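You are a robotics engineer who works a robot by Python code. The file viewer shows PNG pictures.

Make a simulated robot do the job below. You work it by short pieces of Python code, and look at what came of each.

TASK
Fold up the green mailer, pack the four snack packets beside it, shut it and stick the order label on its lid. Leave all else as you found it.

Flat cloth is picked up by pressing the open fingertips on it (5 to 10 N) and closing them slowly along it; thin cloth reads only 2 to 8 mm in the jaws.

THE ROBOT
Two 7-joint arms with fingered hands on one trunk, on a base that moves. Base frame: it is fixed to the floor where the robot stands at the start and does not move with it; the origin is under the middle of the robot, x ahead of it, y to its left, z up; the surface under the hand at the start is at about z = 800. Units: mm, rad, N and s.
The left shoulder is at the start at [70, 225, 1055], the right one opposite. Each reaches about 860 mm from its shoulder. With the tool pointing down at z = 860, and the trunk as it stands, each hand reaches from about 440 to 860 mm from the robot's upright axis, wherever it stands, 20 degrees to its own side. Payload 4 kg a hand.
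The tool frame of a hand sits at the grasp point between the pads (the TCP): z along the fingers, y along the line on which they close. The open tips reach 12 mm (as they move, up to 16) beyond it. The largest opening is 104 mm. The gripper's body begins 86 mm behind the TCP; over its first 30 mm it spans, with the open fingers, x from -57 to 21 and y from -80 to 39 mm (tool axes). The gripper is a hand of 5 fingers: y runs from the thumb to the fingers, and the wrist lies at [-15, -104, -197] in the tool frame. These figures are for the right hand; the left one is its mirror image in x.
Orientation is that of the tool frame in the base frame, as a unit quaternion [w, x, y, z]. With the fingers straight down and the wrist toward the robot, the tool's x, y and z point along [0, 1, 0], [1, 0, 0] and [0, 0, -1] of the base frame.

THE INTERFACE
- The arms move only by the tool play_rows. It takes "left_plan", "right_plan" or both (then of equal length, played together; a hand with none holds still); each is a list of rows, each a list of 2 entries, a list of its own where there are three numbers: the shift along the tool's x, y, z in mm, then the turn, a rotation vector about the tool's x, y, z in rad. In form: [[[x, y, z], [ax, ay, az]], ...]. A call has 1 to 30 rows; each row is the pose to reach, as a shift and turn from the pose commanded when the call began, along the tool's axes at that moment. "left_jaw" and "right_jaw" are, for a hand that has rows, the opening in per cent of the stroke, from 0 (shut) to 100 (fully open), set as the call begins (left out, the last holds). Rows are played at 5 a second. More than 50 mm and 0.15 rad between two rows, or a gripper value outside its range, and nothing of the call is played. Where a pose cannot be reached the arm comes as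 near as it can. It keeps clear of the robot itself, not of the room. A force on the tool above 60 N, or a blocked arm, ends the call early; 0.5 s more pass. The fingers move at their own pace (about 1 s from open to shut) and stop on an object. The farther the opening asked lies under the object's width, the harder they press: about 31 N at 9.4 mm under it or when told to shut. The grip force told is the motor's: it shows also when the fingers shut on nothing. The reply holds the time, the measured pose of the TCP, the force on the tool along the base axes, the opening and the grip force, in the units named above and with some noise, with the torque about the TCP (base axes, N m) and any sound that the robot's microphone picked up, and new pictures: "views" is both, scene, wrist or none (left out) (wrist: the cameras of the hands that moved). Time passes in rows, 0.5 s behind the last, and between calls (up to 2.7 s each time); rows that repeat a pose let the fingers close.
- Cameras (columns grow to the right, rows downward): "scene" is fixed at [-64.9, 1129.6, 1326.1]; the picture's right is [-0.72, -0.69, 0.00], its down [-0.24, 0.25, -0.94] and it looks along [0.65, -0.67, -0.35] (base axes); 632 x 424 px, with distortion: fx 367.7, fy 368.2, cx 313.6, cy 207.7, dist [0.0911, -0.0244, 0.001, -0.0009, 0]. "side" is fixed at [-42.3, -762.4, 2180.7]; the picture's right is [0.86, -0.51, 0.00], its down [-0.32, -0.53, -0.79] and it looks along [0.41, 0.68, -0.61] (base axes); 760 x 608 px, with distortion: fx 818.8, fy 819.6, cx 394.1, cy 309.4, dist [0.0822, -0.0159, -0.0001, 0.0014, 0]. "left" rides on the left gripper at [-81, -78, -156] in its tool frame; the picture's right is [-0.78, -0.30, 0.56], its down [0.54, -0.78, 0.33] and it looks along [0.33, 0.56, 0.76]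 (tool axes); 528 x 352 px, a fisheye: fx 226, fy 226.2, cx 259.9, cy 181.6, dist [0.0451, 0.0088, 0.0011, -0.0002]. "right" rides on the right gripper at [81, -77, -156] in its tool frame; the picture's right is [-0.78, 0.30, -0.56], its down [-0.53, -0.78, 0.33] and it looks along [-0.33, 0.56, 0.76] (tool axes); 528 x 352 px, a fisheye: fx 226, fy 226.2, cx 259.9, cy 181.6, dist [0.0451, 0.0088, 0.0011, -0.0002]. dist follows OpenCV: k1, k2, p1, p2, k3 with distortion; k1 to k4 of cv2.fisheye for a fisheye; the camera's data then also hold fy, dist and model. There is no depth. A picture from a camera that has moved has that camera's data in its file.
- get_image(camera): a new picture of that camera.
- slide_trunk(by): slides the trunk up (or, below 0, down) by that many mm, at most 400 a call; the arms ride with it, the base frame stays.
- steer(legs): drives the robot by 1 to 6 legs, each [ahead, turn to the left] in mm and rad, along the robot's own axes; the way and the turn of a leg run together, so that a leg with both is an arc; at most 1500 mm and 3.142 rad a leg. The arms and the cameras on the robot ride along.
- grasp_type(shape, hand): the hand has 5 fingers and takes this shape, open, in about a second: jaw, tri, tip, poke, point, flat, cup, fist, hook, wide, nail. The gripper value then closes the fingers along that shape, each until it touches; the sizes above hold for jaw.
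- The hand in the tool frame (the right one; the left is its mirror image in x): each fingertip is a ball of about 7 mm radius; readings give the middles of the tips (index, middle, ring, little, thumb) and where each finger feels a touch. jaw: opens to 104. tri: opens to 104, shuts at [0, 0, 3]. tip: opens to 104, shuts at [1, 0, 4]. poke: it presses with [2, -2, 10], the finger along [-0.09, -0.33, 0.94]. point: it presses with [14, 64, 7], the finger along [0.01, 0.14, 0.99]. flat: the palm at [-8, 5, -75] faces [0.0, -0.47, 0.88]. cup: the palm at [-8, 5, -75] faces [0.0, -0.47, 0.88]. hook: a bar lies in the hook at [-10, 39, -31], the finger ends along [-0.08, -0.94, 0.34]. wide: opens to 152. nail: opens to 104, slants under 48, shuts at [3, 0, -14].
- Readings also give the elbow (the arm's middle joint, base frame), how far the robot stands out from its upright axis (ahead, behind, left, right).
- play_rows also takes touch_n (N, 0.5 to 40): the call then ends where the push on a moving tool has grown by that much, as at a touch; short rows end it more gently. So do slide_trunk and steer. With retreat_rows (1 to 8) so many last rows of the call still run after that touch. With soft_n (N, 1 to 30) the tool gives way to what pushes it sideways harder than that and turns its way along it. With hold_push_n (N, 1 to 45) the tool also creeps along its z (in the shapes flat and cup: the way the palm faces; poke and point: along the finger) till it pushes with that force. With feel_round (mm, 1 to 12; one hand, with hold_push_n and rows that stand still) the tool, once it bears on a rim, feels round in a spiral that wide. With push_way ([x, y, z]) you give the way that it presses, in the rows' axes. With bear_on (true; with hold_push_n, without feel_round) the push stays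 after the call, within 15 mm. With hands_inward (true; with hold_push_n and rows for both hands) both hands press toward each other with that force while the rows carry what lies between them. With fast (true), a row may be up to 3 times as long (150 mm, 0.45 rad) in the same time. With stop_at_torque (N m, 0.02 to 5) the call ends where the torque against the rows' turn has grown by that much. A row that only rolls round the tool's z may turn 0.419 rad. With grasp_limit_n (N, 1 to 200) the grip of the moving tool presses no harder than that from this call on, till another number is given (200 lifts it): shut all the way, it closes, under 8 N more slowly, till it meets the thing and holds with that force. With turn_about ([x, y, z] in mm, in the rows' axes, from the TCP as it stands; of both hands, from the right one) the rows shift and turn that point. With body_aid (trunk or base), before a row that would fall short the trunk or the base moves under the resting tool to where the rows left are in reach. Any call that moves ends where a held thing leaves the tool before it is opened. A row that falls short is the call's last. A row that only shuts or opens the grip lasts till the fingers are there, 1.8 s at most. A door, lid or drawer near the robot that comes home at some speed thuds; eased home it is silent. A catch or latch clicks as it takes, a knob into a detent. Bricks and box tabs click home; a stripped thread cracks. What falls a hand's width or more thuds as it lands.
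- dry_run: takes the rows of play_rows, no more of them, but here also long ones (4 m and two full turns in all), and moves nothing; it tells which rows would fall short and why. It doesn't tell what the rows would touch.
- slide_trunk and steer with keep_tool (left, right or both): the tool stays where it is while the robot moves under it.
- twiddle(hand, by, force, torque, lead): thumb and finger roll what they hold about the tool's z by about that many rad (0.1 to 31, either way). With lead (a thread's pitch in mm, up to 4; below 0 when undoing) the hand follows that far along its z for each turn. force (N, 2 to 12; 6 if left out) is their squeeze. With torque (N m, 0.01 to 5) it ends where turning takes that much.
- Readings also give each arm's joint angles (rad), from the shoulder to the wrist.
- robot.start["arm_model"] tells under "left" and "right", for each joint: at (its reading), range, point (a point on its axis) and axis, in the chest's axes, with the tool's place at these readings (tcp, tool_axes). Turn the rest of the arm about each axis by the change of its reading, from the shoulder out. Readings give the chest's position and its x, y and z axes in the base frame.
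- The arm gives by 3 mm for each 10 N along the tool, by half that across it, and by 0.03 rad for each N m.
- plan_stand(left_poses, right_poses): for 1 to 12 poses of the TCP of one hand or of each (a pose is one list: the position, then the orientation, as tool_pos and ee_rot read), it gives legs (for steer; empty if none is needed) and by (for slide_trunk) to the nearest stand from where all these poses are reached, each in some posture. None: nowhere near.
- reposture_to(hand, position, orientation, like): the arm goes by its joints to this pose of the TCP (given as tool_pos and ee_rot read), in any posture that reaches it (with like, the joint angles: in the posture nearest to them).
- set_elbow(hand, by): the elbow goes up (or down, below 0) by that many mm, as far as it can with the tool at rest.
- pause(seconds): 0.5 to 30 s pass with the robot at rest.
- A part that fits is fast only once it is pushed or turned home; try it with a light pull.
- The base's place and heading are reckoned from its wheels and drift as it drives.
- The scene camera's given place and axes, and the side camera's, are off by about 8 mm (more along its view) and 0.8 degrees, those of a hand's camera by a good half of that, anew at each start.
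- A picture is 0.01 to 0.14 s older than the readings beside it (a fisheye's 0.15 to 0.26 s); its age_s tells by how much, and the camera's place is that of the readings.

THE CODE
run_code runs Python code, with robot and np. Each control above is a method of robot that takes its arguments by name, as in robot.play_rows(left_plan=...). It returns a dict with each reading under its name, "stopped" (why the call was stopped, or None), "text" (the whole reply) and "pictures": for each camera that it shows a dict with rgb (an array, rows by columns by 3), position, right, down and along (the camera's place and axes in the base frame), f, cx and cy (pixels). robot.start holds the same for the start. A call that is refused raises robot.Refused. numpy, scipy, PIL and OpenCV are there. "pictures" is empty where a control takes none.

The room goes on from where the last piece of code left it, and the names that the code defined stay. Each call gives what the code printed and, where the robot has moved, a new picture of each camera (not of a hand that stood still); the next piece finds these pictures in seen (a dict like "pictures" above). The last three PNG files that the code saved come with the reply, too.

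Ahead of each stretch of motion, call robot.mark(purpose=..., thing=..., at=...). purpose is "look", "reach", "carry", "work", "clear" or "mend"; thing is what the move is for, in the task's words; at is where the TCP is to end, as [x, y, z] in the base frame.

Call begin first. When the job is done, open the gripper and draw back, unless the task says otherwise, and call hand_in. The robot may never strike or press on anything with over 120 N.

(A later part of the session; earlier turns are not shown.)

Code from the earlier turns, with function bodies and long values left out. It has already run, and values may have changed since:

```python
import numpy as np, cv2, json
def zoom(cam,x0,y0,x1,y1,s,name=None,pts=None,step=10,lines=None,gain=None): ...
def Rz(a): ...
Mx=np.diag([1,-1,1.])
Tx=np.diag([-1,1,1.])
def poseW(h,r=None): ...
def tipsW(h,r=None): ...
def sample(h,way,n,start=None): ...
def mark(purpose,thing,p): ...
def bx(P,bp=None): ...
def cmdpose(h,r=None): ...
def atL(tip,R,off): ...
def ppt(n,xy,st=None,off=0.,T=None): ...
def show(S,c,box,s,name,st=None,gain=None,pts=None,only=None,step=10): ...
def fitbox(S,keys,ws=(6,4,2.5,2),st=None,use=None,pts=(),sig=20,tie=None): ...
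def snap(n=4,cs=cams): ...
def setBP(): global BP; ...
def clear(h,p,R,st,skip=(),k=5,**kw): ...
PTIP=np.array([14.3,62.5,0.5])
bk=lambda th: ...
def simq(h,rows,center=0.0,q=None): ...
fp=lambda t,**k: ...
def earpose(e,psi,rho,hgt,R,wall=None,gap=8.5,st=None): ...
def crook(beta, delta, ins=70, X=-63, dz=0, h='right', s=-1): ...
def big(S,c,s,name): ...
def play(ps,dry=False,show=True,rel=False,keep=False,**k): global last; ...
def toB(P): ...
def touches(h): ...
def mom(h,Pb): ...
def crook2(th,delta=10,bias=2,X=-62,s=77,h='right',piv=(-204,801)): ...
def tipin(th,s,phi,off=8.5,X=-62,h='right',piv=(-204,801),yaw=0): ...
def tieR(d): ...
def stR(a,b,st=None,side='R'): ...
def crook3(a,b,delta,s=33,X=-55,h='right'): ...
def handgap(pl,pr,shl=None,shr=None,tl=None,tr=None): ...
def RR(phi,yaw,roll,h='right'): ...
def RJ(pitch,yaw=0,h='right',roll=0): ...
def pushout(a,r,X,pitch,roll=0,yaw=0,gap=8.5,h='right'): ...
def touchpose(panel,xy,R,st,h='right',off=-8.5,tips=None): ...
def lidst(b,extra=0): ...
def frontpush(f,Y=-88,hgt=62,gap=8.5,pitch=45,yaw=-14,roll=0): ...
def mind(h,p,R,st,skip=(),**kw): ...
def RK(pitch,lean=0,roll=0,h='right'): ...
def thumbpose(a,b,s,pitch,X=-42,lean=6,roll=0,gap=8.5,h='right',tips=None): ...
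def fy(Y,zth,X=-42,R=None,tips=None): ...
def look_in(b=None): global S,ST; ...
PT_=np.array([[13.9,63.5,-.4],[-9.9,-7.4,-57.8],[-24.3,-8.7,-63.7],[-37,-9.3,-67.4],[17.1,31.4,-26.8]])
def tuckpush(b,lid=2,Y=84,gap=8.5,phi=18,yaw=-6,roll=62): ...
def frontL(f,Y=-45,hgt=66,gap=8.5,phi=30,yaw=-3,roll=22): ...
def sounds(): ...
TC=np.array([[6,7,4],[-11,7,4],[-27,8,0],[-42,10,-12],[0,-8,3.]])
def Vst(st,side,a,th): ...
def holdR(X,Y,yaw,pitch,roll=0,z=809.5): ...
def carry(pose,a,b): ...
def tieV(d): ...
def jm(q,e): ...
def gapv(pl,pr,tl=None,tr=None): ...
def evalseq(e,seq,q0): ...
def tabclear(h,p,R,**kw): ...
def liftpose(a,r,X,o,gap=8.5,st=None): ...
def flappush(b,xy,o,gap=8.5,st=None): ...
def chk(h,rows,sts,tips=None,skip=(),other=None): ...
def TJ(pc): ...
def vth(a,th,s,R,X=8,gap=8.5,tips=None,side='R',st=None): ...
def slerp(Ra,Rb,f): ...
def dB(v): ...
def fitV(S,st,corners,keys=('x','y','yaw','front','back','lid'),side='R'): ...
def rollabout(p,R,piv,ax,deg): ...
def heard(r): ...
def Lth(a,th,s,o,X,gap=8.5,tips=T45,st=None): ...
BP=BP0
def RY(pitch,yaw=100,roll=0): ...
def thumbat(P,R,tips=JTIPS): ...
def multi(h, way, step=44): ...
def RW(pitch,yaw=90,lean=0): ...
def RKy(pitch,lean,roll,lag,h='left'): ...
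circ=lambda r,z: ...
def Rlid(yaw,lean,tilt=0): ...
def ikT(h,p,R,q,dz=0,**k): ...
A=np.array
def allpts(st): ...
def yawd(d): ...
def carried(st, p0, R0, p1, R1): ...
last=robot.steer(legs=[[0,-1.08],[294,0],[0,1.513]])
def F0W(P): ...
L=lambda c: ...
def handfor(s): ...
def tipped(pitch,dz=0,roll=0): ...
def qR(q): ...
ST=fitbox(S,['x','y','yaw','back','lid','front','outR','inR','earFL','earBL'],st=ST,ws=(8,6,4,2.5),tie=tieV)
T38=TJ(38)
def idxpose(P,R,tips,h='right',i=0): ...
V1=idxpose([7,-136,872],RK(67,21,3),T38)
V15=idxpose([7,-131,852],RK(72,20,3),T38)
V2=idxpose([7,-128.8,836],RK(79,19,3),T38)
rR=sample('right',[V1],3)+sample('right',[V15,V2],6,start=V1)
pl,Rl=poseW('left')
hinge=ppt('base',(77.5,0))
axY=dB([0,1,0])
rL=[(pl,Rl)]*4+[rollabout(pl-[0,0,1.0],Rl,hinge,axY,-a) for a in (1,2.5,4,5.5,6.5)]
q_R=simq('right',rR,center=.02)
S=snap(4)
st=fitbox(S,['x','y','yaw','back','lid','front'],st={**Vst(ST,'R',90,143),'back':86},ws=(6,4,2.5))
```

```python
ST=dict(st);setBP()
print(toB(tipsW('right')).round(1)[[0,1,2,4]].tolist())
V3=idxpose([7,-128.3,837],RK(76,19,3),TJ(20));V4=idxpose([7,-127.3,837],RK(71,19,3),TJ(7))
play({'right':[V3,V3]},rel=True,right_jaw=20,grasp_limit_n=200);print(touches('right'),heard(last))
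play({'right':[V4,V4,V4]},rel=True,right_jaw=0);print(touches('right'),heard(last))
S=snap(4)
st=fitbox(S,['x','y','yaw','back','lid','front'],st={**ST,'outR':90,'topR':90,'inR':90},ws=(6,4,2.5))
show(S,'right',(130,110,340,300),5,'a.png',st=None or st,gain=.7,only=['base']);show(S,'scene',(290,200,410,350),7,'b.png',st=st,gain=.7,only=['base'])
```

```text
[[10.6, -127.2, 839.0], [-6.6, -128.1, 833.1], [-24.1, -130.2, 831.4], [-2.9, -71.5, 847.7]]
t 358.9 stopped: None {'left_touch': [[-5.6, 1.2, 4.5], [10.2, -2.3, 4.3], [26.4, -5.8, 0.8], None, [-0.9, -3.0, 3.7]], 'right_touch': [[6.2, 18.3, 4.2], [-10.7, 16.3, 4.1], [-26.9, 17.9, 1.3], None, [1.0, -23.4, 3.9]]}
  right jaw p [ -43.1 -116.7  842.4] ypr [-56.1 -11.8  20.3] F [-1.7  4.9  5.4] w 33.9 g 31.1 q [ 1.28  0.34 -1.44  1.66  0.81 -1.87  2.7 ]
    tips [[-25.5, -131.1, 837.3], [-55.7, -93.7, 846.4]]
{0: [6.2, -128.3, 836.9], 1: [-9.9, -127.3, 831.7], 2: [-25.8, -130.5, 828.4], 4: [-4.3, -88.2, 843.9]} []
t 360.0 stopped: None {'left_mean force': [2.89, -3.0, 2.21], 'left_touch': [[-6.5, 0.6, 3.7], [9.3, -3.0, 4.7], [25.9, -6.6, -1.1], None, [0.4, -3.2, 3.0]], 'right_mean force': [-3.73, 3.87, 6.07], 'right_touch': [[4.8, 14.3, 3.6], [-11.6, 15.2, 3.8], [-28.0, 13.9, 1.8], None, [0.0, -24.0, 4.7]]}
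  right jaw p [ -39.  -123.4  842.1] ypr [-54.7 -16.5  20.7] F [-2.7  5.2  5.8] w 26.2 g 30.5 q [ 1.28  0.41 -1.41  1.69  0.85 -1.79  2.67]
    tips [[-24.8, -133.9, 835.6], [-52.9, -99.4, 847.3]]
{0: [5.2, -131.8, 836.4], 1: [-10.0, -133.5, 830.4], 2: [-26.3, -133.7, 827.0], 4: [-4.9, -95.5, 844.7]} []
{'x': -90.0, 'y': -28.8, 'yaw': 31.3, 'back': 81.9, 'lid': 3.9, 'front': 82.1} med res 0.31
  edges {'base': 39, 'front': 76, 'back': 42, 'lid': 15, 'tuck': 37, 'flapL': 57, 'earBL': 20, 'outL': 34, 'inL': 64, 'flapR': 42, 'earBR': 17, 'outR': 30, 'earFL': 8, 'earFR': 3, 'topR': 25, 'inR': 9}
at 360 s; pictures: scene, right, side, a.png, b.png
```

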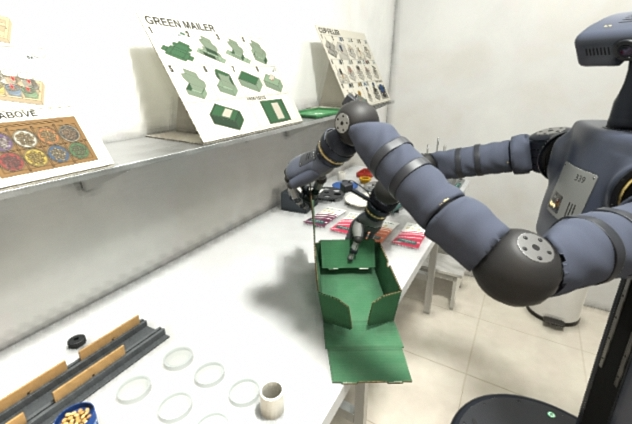

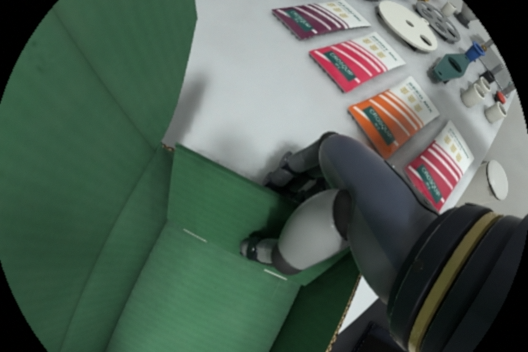

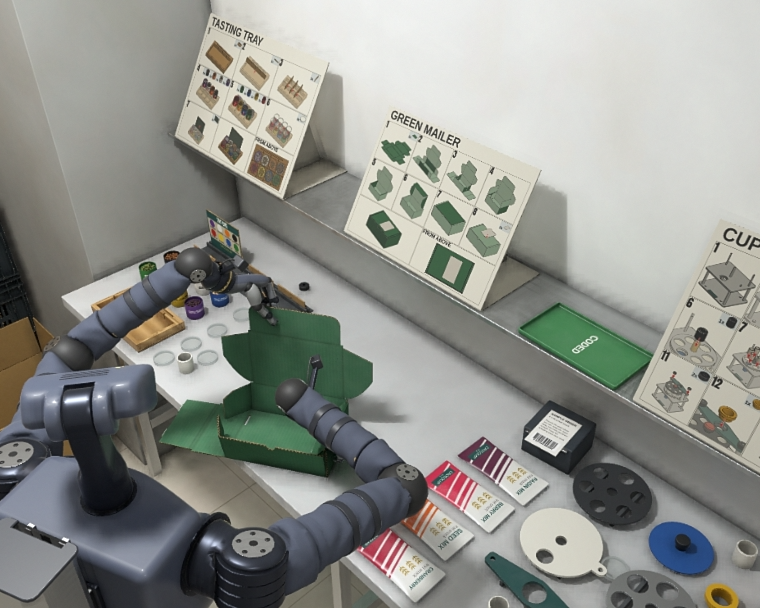

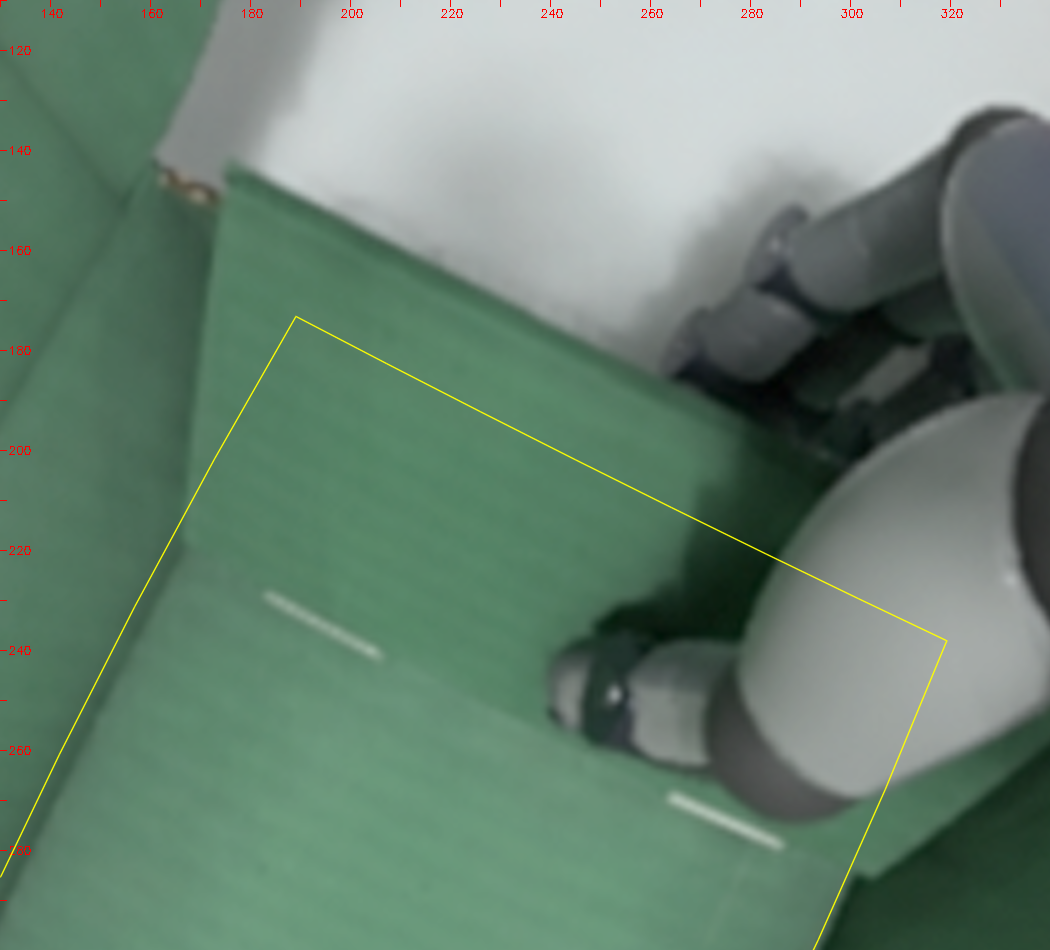

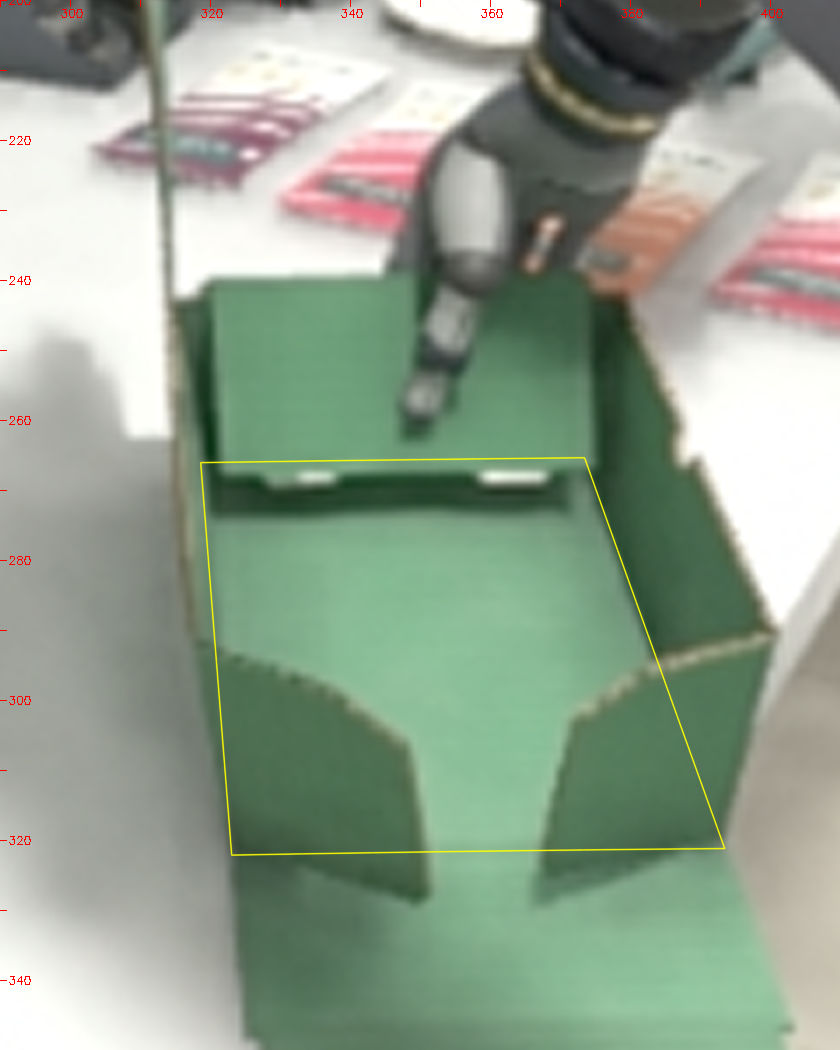

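```python
ST=dict(st);setBP()
print(last['right_fingertips'],last['right_moment'])
print(toB(tipsW('right')).round(1).tolist(),touches('right'))
S=snap(10)
zoom(S['right'],150,125,230,235,10,'a.png',gain=.6);zoom(S['left'],325,215,425,335,9,'b.png',gain=.6);zoom(S['side'],285,385,365,490,10,'c.png',gain=.6)
```

```text
[[4.6, 17.9, 3.3], [-10.9, 18.6, 2.1], [-28.5, 18.8, -0.7], [-42.9, 20.3, -12.1], [1.3, -27.9, 3.6]] [-0.13, -0.17, 0.1]
[[1.0, -123.6, 835.6], [-13.9, -124.1, 831.2], [-31.4, -124.5, 827.7], [-48.6, -128.7, 832.6], [-5.0, -79.6, 847.3]] {0: [1.1, -120.1, 836.4], 1: [-14.2, -120.3, 830.4], 2: [-30.4, -119.1, 827.0], 4: [-5.6, -83.0, 844.7]}
at 360 s; pictures: a.png, b.png, c.png
```

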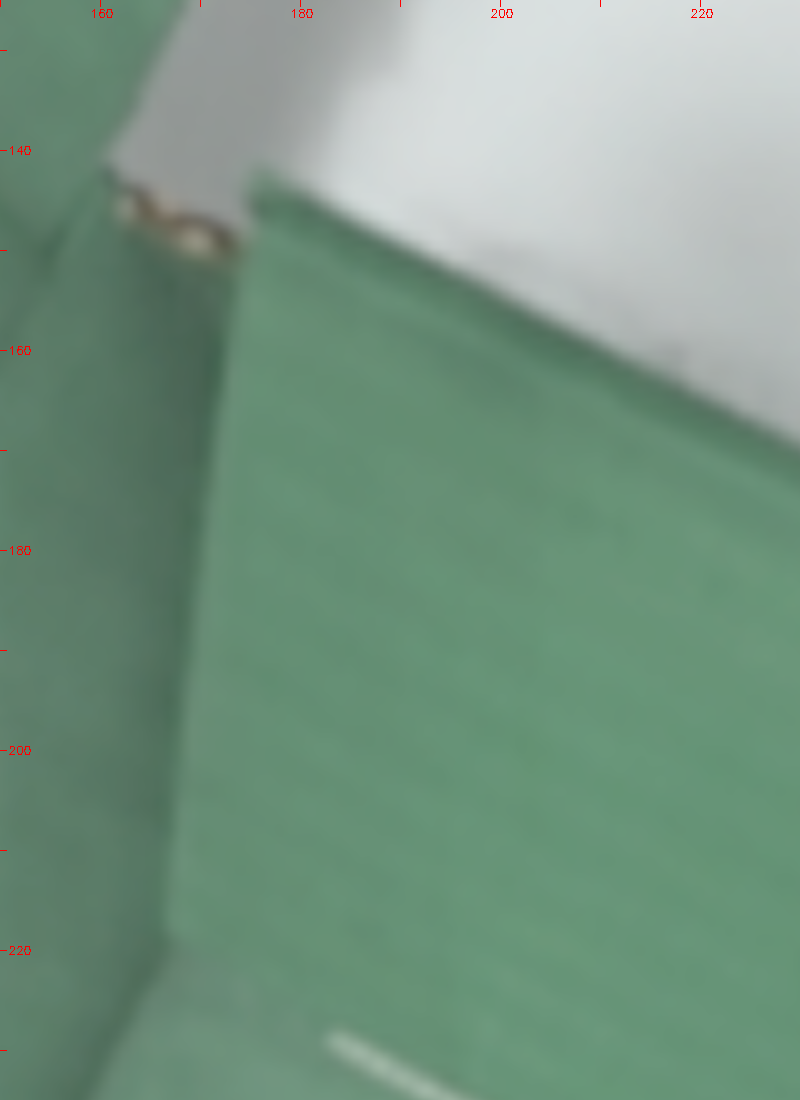

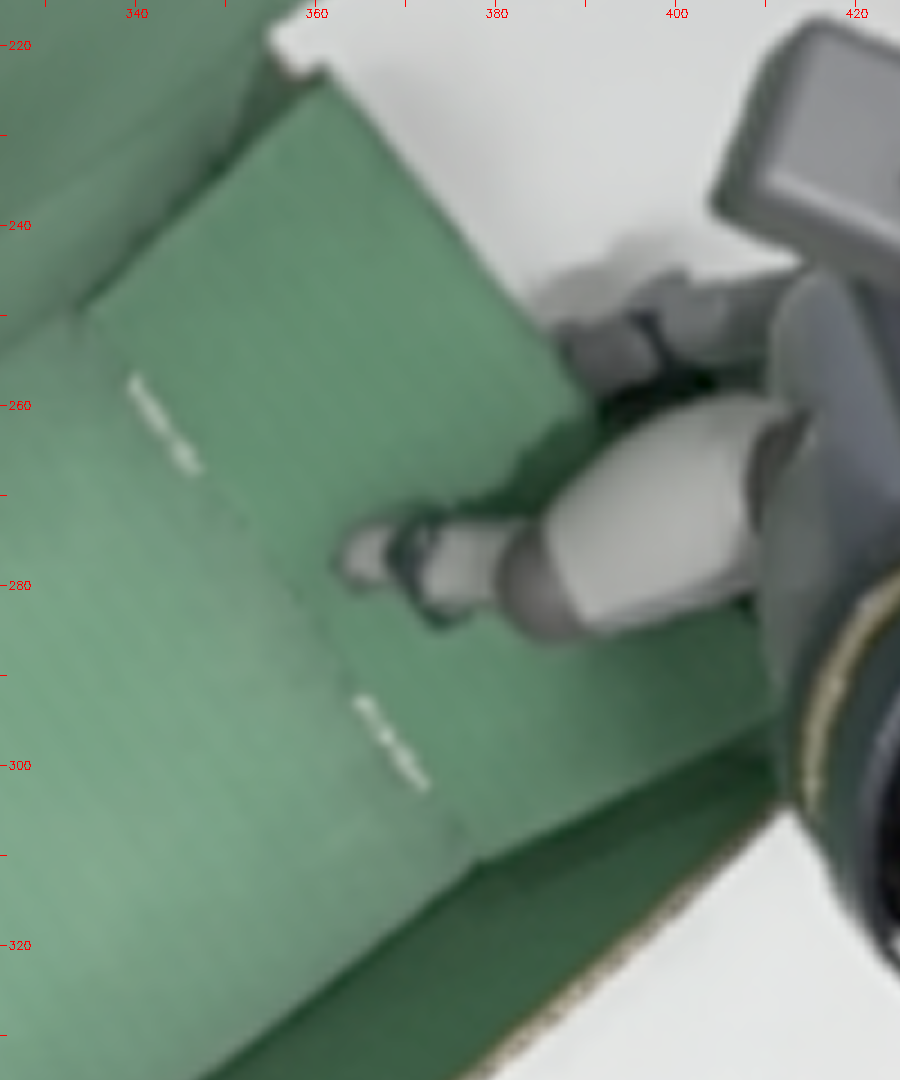

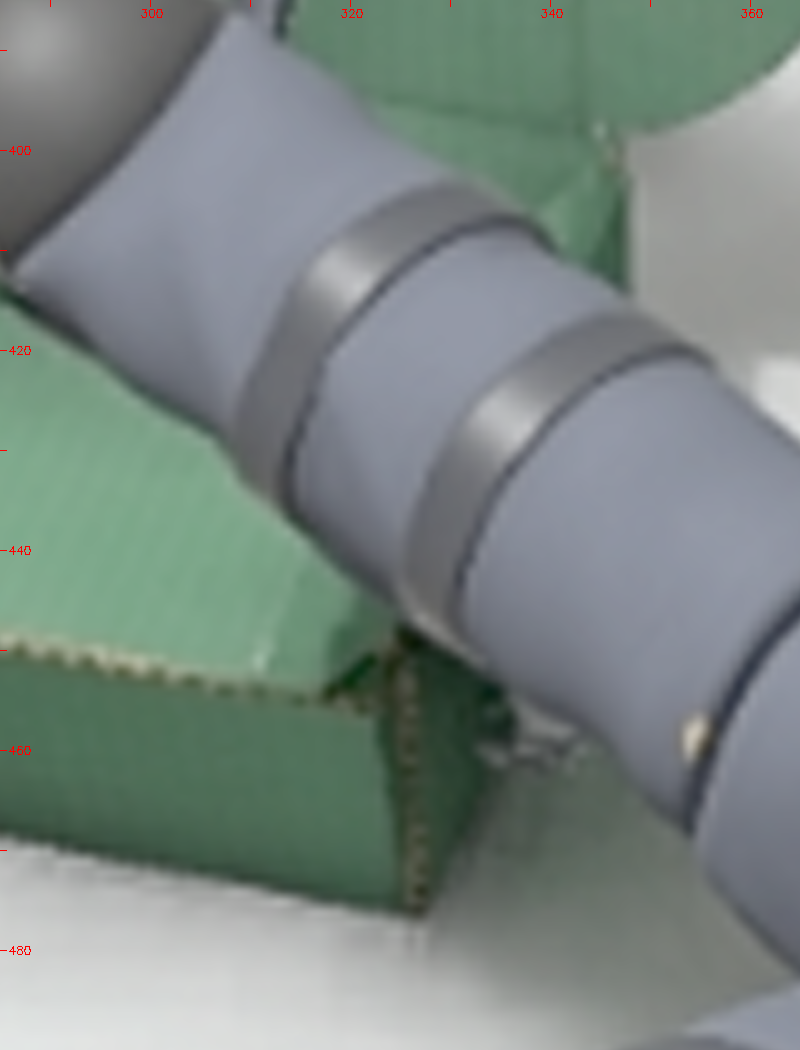

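```python
p,R=cmdpose('right');piv=tipsW('right')[0];axX=dB([1,0,0])
rows=[rollabout(p-[0,0,dz],R,piv,axX,-a) for a,dz in ((2,.2),(4.5,.5),(7,.8),(9.5,1),(11,1),(11,1))]
print(toB(rows[-1][0]+rows[-1][1]@A(last['right_fingertips'][4])).round(1),[round(jm(q,e),2) for q,e,_ in simq('right',rows,center=.02)])
play({'right':rows},show=2);print(touches('right'),heard(last),last['right_fingertips'])
S=snap(4)
st=fitbox(S,['x','y','yaw','back','lid','front'],st=ST,ws=(6,4,2.5))
zoom(S['right'],140,110,340,300,5,'a.png',gain=.7);zoom(S['scene'],290,200,410,350,7,'b.png',gain=.7)
```

```text
[ -4.9 -80.4 835.9] [0.21, 0.19, 0.17, 0.16, 0.15, 0.16]
t 361.3 stopped: None {'left_touch': [[-7.0, 0.8, 4.8], [9.7, -2.4, 4.5], [26.4, -5.7, 0.0], None, [0.1, -2.4, 2.9]], 'right_touch': [[6.2, 17.1, 4.3], [-10.0, 15.5, 4.2], [-26.7, 15.0, 0.7], None, [1.7, -22.0, 3.7]]}
  left jaw p [ -26.2   67.5 1068.8] ypr [ 18.9  -1.5 -28.4] F [ 3.4 -2.7  2.5] w 0.0 g 31.1 q [ 1.46  0.56 -0.98  1.44  1.25 -1.31  0.92]
    tips [[-20.0, 62.2, 1068.5], [-33.3, 62.2, 1067.1]]
  right jaw p [ -41.2 -120.2  842.7] ypr [-54.5  -7.   20.8] F [-3.   4.9 13. ] w 27.1 g 30.8 q [ 1.31  0.33 -1.49  1.66  0.78 -1.9   2.68]
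    tips [[-23.6, -132.7, 838.8], [-52.5, -97.1, 844.9]]
{0: [2.7, -119.7, 838.8], 1: [-12.6, -118.5, 833.4], 2: [-29.5, -118.9, 830.8], 4: [-4.5, -81.1, 842.5]} [] [[6.1, 20.7, 3.8], [-10.0, 21.0, 4.9], [-27.4, 20.1, 0.3], [-42.9, 20.3, -12.1], [3.6, -25.5, 2.3]]
{'x': -90.2, 'y': -28.2, 'yaw': 31.5, 'back': 81.4, 'lid': 4.5, 'front': 82.1} med res 0.27
  edges {'base': 39, 'front': 72, 'back': 44, 'lid': 14, 'tuck': 44, 'flapL': 56, 'earBL': 21, 'outL': 34, 'inL': 63, 'flapR': 43, 'earBR': 22, 'outR': 33, 'earFL': 8, 'earFR': 5, 'topR': 25, 'inR': 9}
at 361 s; pictures: scene, right, side, a.png, b.png
```

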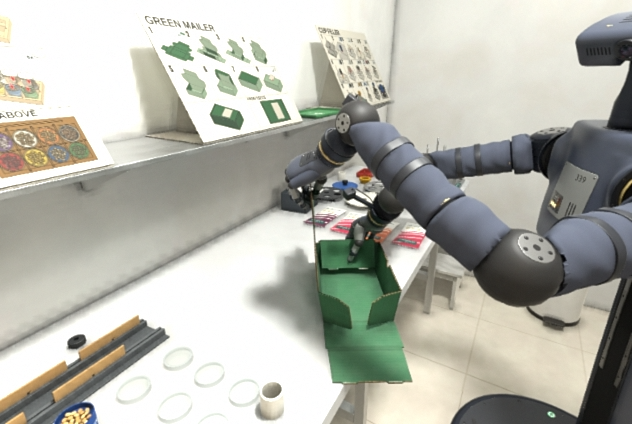

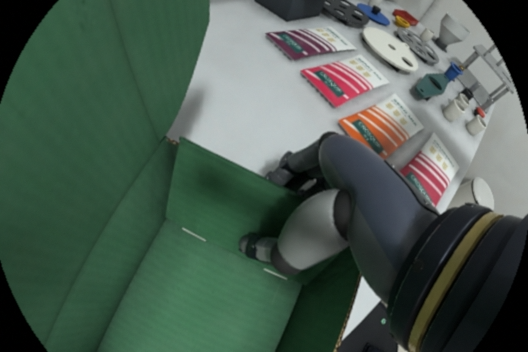

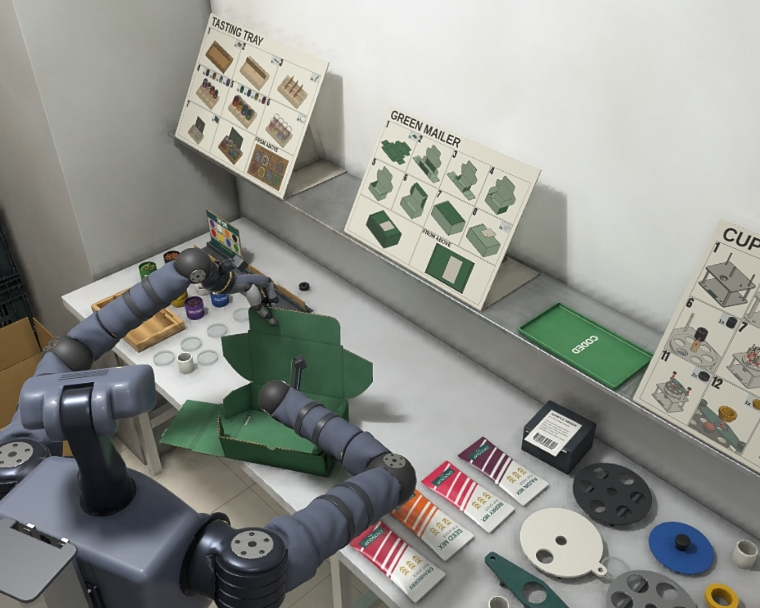

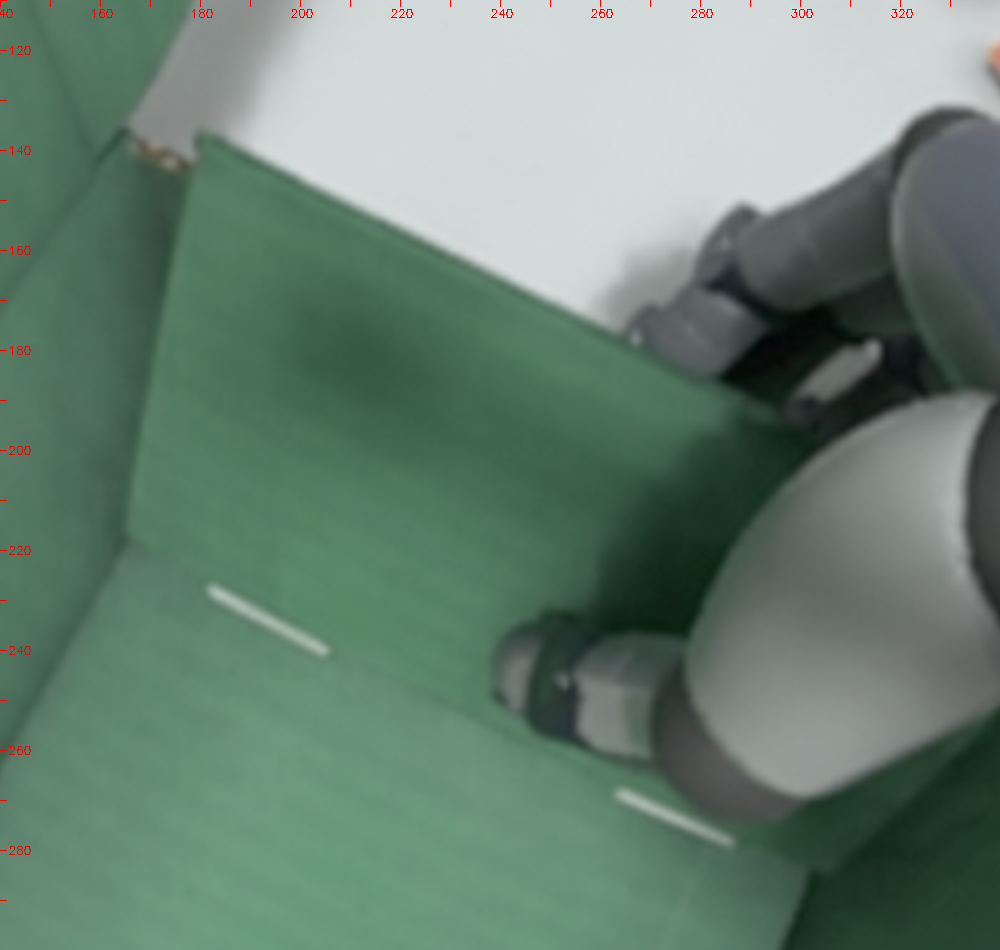

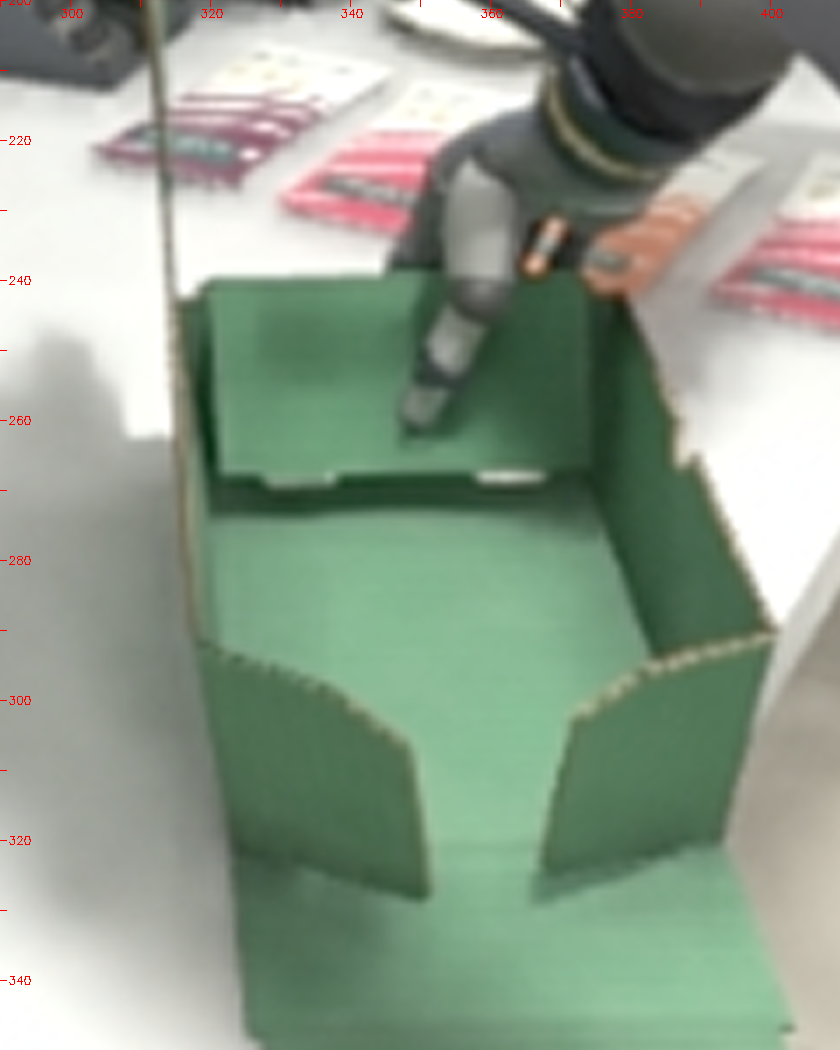

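```python
ST=dict(st);ST.update(outR=90,topR=12,inR=136);setBP()
def Rpress(h='left',yaw=0):
    U,_,Vt=np.linalg.svd(A([[-0.46,0.83,-0.32],[0.15,-0.28,-0.95],[-0.88,-0.48,0.0]]));R=Rz(np.radians(yaw))@U@Vt
    return Rz(BP[2])@(R if h=='left' else Mx@R@Tx)
RP=Rpress();print('finger dir',(Rz(-BP[2])@RP@A([-.01,.14,.99])).round(2))
pl,Rl=poseW('left');T50=TJ(50)
mid=(bx([-12,10,975]),RP)
way=[(pl-Rl[:,2]*4,Rl),(pl-Rl[:,2]*55,Rl),(bx([20,75,1125]),slerp(Rl,RP,.3)),(bx([-12,45,1060]),slerp(Rl,RP,.75)),mid]
rows=[(pl,Rl)]*2+sample('left',way,12)
chk('left',rows,ST,tips=T50)
prs=atL(bx([50,-128,899]),RP,PTIP)
r2=sample('left',[atL(bx([50,-100,915]),RP,PTIP),prs],5,start=mid)
for p,R in r2: print(toB(p).round(0),clear('left',p,R,ST,tips=PT_,k=3),handgap((p,R),poseW('right'),tl=PT_))
```

```text
finger dir [-0.19 -0.98 -0.06]
0 [ 135.   33. 1067.] jm 0.69 thtip/tuck 24 hands 91 (248, 218)
1 [ 135.   33. 1067.] jm 0.69 thtip/tuck 24 hands 91 (248, 218)
2 [ 138.   43. 1086.] jm 0.66 thtip/tuck 22 hands 106 (266, 228)
3 [ 140.   59. 1116.] jm 0.61 thtip/tuck 25 hands 133 (297, 256)
4 [ 100.   64. 1121.] jm 0.60 tip2/tuck -1 hands 128 (297, 256)
5 [  67.   64. 1121.] jm 0.62 f2/tuck 20 hands 119 (295, 254)
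6 [  48.   59. 1120.] jm 0.66 f2/tuck 35 hands 109 (290, 249)
7 [  38.   52. 1111.] jm 0.73 f2/tuck 39 hands 96 (276, 238)
8 [  30.   46. 1094.] jm 0.70 f0/tuck 43 hands 79 (254, 223)
9 [  23.   38. 1071.] jm 0.66 f0/tuck 46 hands 61 (228, 208)
10 [  17.   29. 1046.] jm 0.63 palm/tuck 48 hands 43 (199, 201)
11 [  15.   14. 1011.] jm 0.63 palm/lid 46 hands 26 (159, 176)
12 [ 16.   2. 981.] jm 0.67 palm/lid 43 hands 24 (126, 165)
13 [ 17.  -4. 965.] jm 0.69 palm/lid 41 hands 27 (108, 167)
[ 0.71  0.73 -0.72  1.82  1.62 -0.71  1.39]
[-11.  -6. 969.] f0/lid 34 tip0/lid 34 palm/lid 40 thtip/cam 58
[ -9. -36. 955.] f0/lid 31 tip0/lid 32 palm/lid 37 f1/wrist 51
[ -9. -67. 939.] f0/lid 29 tip0/lid 30 palm/lid 35 f2/th 37
[ -8. -96. 923.] tip0/topR 9 tip0/inR 9 tip0/outR 17 f2/th 12
[  -8. -108.  917.] tip0/topR 2 tip0/inR 2 f0/inR 6 f2/th 1
at 361 s; pictures: none, as the robot has not moved
```

```python
for yaw in (0,5,-5):
  for X in (52,58,62):
    RP=Rpress(yaw=yaw);p,R=atL(bx([X,-127,897]),RP,PTIP);print(yaw,X,clear('left',p,R,ST,tips=PT_,k=3,skip=[ 'tip0']),handgap((p,R),poseW('right'),tl=PT_))
```

```text
0 52 f0/topR 6 f0/inR 6 f0/earBR 12 f2/th 3
0 58 f0/topR 6 f0/inR 6 f0/outR 12 f2/th 8
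0 62 f0/topR 6 f0/inR 6 f0/outR 12 f3/th 11
5 52 f0/topR 6 f0/inR 6 f0/earBR 12 f2/th -5
5 58 f0/topR 6 f0/inR 6 f0/outR 12 f2/th 1
5 62 f0/topR 6 f0/inR 6 f0/outR 12 f3/th 3
-5 52 f0/topR 5 f0/inR 5 f0/outR 12 f2/th 10
-5 58 f0/topR 5 f0/inR 5 f0/outR 12 f2/th 15
-5 62 f0/topR 5 f0/inR 5 f0/lid 11 f2/th 19
at 361 s; pictures: none, as the robot has not moved
```

```python
RP=Rpress(yaw=-3);mid=(bx([-8,25,975]),RP)
way=[(pl-Rl[:,2]*30,Rl),(pl-Rl[:,2]*66,Rl),(bx([50,80,1140]),slerp(Rl,RP,.15)),(bx([-5,55,1075]),slerp(Rl,RP,.7)),mid]
rows=[(pl,Rl)]*1+sample('left',way,12)
c=[mind('left',p,R,ST,tips=T50)[0] for p,R in rows];g=[gapv(r,poseW('right'),tl=T50) for r in rows];print(np.round(c),np.round(g))
assert min(c)>10 and min(g)>20
mark('mend','top of the right wall',bx([0,-105,915]))
play({'left':rows},rel=True,left_jaw=50,show=2);print(heard(last))
last=robot.grasp_type(shape='point',hand='left')
S=snap(4)
st=fitbox(S,['x','y','yaw','back','lid','front'],st=ST,ws=(6,4,2.5));ST=dict(st);setBP()
print(last['left_fingertips'],touches('right'),last['right_width'])
show(S,'left',(150,60,480,352),3.5,'a.png',st=ST,gain=.7,only=['outR','topR','inR']);zoom(S['scene'],290,200,410,350,7,'b.png',gain=.7)
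```

```text
[24. 22. 23. 17. 24. 29. 34. 38. 41. 41. 37. 34. 33.] [ 91. 106. 137. 140. 131. 118. 103.  86.  70.  52.  39.  37.  40.]
t 367.6 stopped: None {'right_touch': [[7.3, 16.4, 4.5], [-9.6, 15.8, 3.9], [-27.9, 15.3, 0.9], None, [2.5, -22.2, 4.2]]}
  left jaw p [-108.2   -7.3  975.9] ypr [  9.8 -29.1 -89.9] F [-0.3  0.2 -1.1] w 51.7 g 0.0 q [ 0.72  0.73 -0.67  1.76  1.74 -0.8   1.25]
    tips [[-76.0, -5.8, 965.3], [-137.4, -15.8, 992.1]]
  right jaw p [ -39.3 -121.4  843.1] ypr [-54.7  -6.8  20.4] F [-2.9  1.8 12. ] w 27.5 g 31.1 q [ 1.31  0.33 -1.48  1.65  0.78 -1.91  2.68]
    tips [[-21.5, -133.4, 839.9], [-52.3, -97.9, 845.1]]
[]
{'x': -89.5, 'y': -28.2, 'yaw': 31.3, 'back': 81.4, 'lid': 4.7, 'front': 81.7} med res 0.24
  edges {'base': 39, 'front': 54, 'back': 42, 'lid': 16, 'tuck': 36, 'flapL': 46, 'earBL': 15, 'outL': 36, 'inL': 52, 'flapR': 41, 'earBR': 12, 'outR': 6, 'earFL': 6, 'topR': 13, 'inR': 14, 'earFR': 1}
[[-14.0, 64.7, -1.6], [9.2, -7.9, -52.1], [24.2, -9.9, -60.7], [37.9, -10.0, -62.0], [-19.5, 34.1, -27.3]] {0: [2.4, -122.0, 839.3], 1: [-12.1, -122.2, 833.7], 2: [-29.0, -120.5, 831.0], 4: [-4.0, -83.2, 842.3]} 27.6
at 369 s; pictures: scene, left, side, a.png, b.png
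```

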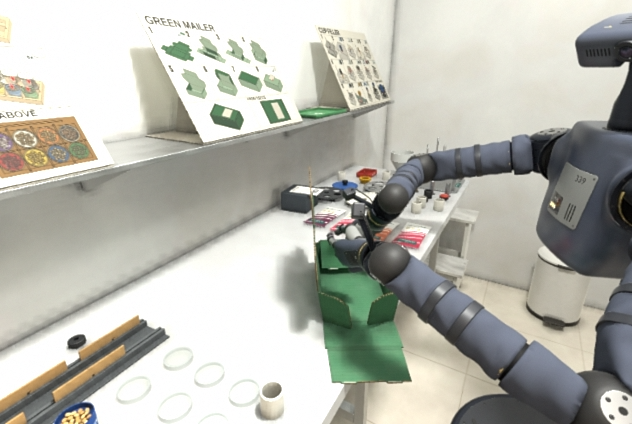

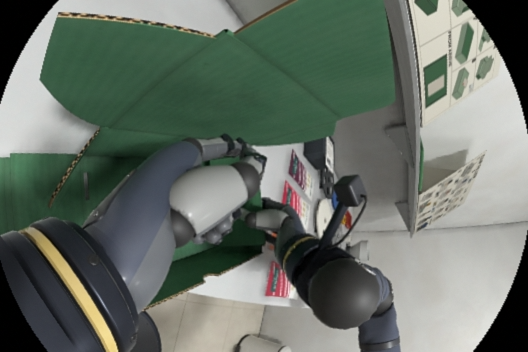

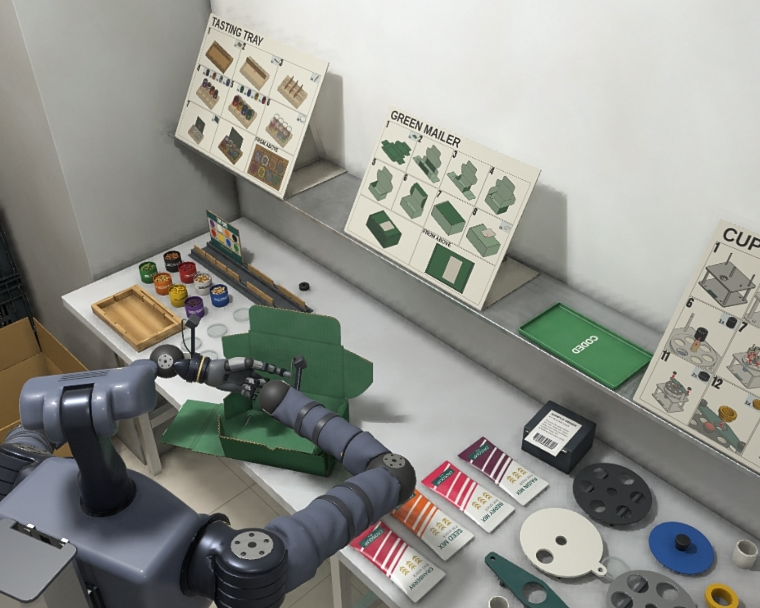

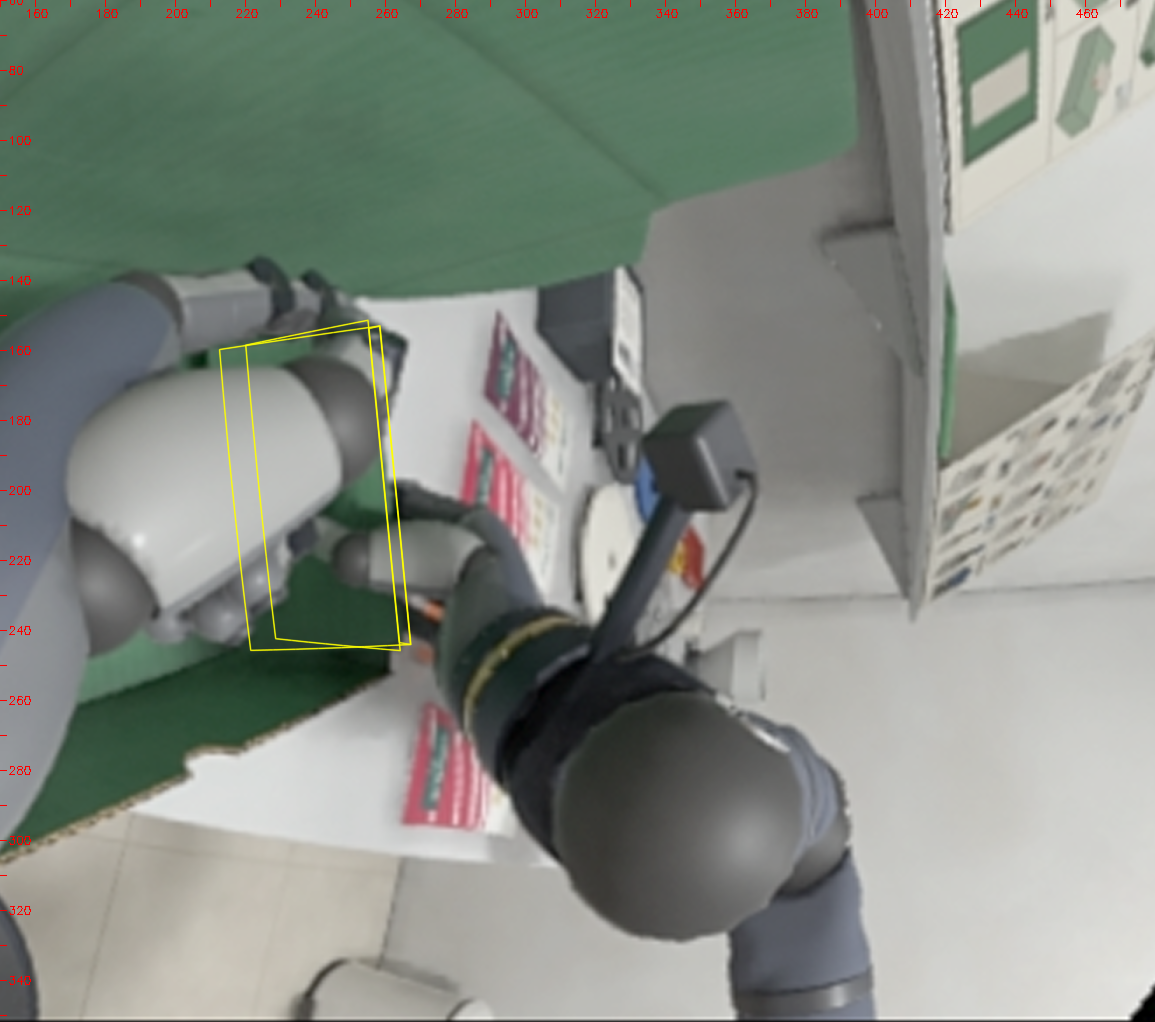

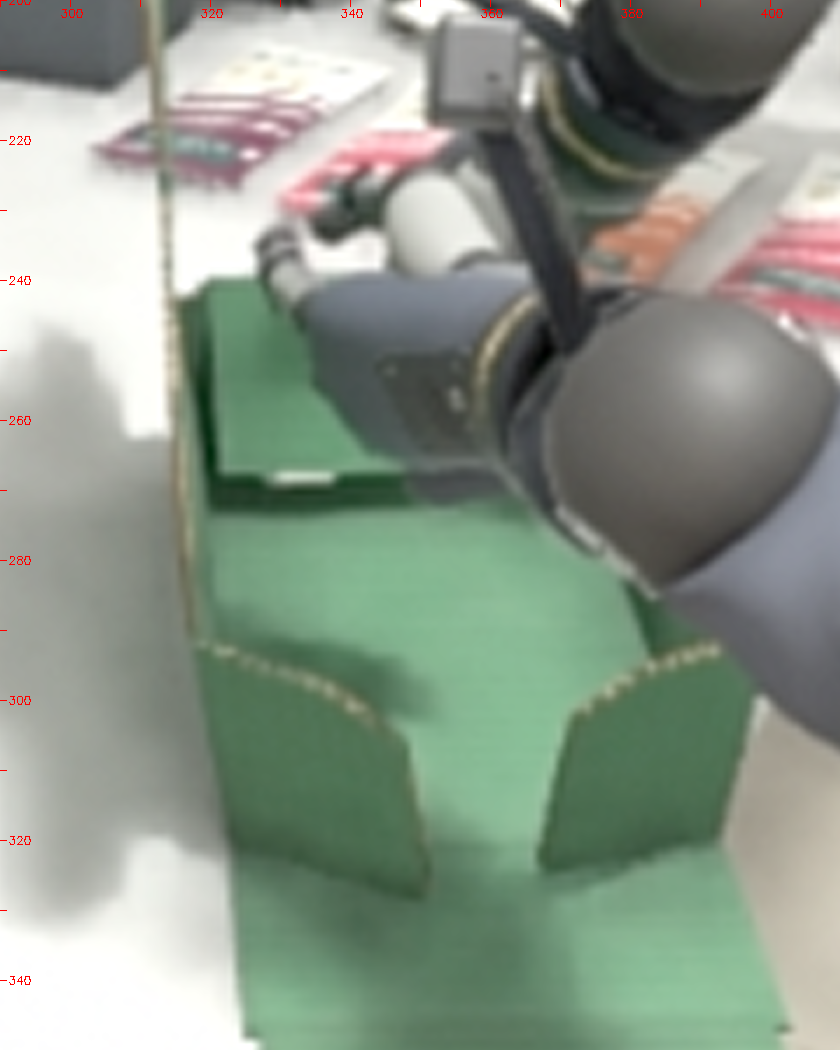

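```python
RP=Rpress(yaw=-3)
r2=sample('left',[atL(bx([57,-100,922]),RP,PTIP),atL(bx([57,-129,904]),RP,PTIP)],5)
play({'left':r2},rel=True);print(toB(tipsW('left')[0]).round(1))
p,R=poseW('left')
play({'left':[(p-[0,0,d],R) for d in (5,10,15,19)]},rel=True,touch_n=6,show=2);print(toB(tipsW('left')[0]).round(1),touches('left'),touches('right'),heard(last))
```

```text
t 370.9 stopped: None {'right_touch': [[4.7, 16.0, 4.7], [-10.0, 16.4, 4.5], [-27.3, 15.2, 1.5], None, [0.6, -22.0, 4.7]]}
  left point p [ -35.7 -121.7  920.4] ypr [  9.4 -28.7 -90.5] F [-0.  -0.2  0.2] w 0.0 g 0.0 q [ 0.77  0.4  -0.86  1.53  1.5  -0.65  1.29]
    tips [[25.7, -111.5, 902.9], [-5.3, -88.6, 920.3]]
[  55.2 -131.   902.9]
t 372.1 stopped: None {'left_touch': [[-10.9, 62.3, -14.6], None, None, None, None], 'right_touch': [[5.5, 15.4, 4.2], [-10.1, 15.6, 4.2], [-27.5, 15.6, 0.9], None, [1.3, -22.3, 4.2]]}
  left point p [ -37.9 -120.7  904. ] ypr [  9.6 -27.9 -90.4] F [-0.3 -0.4  5.4] w 0.0 g 0.0 q [ 0.74  0.39 -0.86  1.52  1.52 -0.63  1.22]
    tips [[23.0, -111.3, 890.0], [-7.6, -87.4, 904.4]]
  right jaw p [ -38.8 -121.4  843.3] ypr [-54.8  -6.7  20.6] F [-1.6  4.1 12.6] w 27.7 g 31.0 q [ 1.31  0.33 -1.49  1.65  0.78 -1.9   2.68]
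    tips [[-22.1, -133.9, 839.2], [-51.0, -97.8, 844.5]]
[  53.  -129.5  890. ] {0: [57.4, -114.4, 884.4]} {0: [2.6, -120.5, 839.5], 1: [-12.0, -121.1, 834.0], 2: [-29.4, -121.9, 831.0], 4: [-3.8, -83.3, 842.5]} []
at 372 s; pictures: scene, left, side
```

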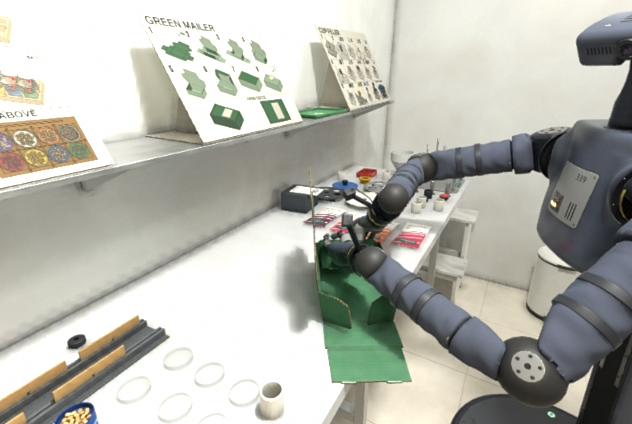

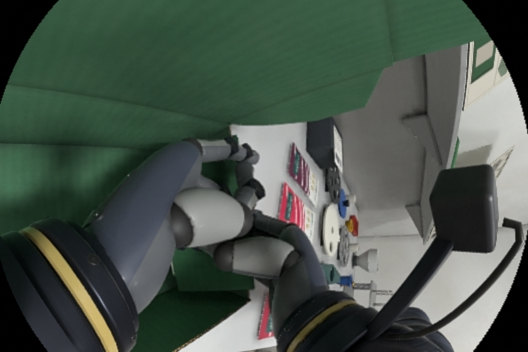

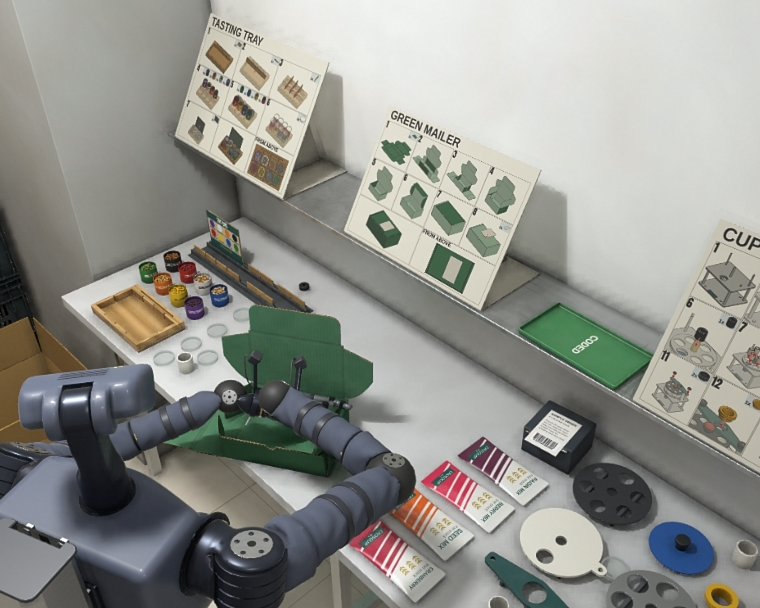

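```python
p,R=poseW('left')
play({'left':[(p,R)]*8},rel=True,hold_push_n=22,push_way=[float(v) for v in R.T@[0,0,-1]],bear_on=True,show=2)
print(toB(tipsW('left')[0]).round(1),touches('left'),touches('right'),heard(last),last['right_fingertips'])
S=snap(4)
st=fitbox(S,['x','y','yaw','back','lid','front'],st=ST,ws=(6,4,2.5))
zoom(S['right'],120,90,340,300,5,'a.png',gain=.7)
```

```text
t 374.2 stopped: None {'left_mean force': [-1.68, 0.76, 17.13], 'left_still pressing with': 22, 'left_touch': [[-13.3, 60.0, -11.6], None, None, None, None], 'right_mean force': [0.46, 4.89, 11.42], 'right_touch': [[5.8, 16.2, 4.2], [-9.9, 15.3, 3.3], [-27.1, 13.8, 0.4], None, [0.6, -22.0, 3.3]]}
  left point p [ -39.1 -120.3  899.6] ypr [  9.8 -25.1 -90.6] F [-0.9  0.2 23.7] w 0.0 g 0.0 q [ 0.71  0.38 -0.84  1.51  1.54 -0.6   1.14]
    tips [[22.4, -109.0, 888.7], [-9.1, -87.0, 901.6]]
  right jaw p [ -39.6 -121.6  843. ] ypr [-55.   -6.8  20.7] F [ 3.1  4.9 11. ] w 28.4 g 31.2 q [ 1.31  0.33 -1.49  1.64  0.78 -1.9   2.68]
    tips [[-22.8, -134.4, 839.7], [-51.7, -98.0, 844.3]]
[  53.7 -127.1  888.7] {0: [55.3, -116.0, 886.1]} {0: [2.1, -121.1, 839.2], 1: [-12.9, -120.6, 834.6], 2: [-30.1, -119.9, 831.5], 4: [-5.5, -83.5, 842.8]} [] [[5.6, 20.4, 3.1], [-11.3, 19.8, 2.3], [-27.7, 19.6, 1.7], [-42.9, 20.3, -12.1], [2.7, -26.2, 3.0]]
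{'x': -89.6, 'y': -28.4, 'yaw': 31.2, 'back': 81.7, 'lid': 4.3, 'front': 81.7} med res 0.27
  edges {'base': 39, 'front': 48, 'back': 35, 'lid': 13, 'tuck': 29, 'flapL': 34, 'earBL': 12, 'outL': 27, 'inL': 36, 'flapR': 44, 'earBR': 11, 'outR': 3, 'earFL': 3, 'earFR': 3, 'topR': 7, 'inR': 10}
at 374 s; pictures: scene, left, side, a.png
```

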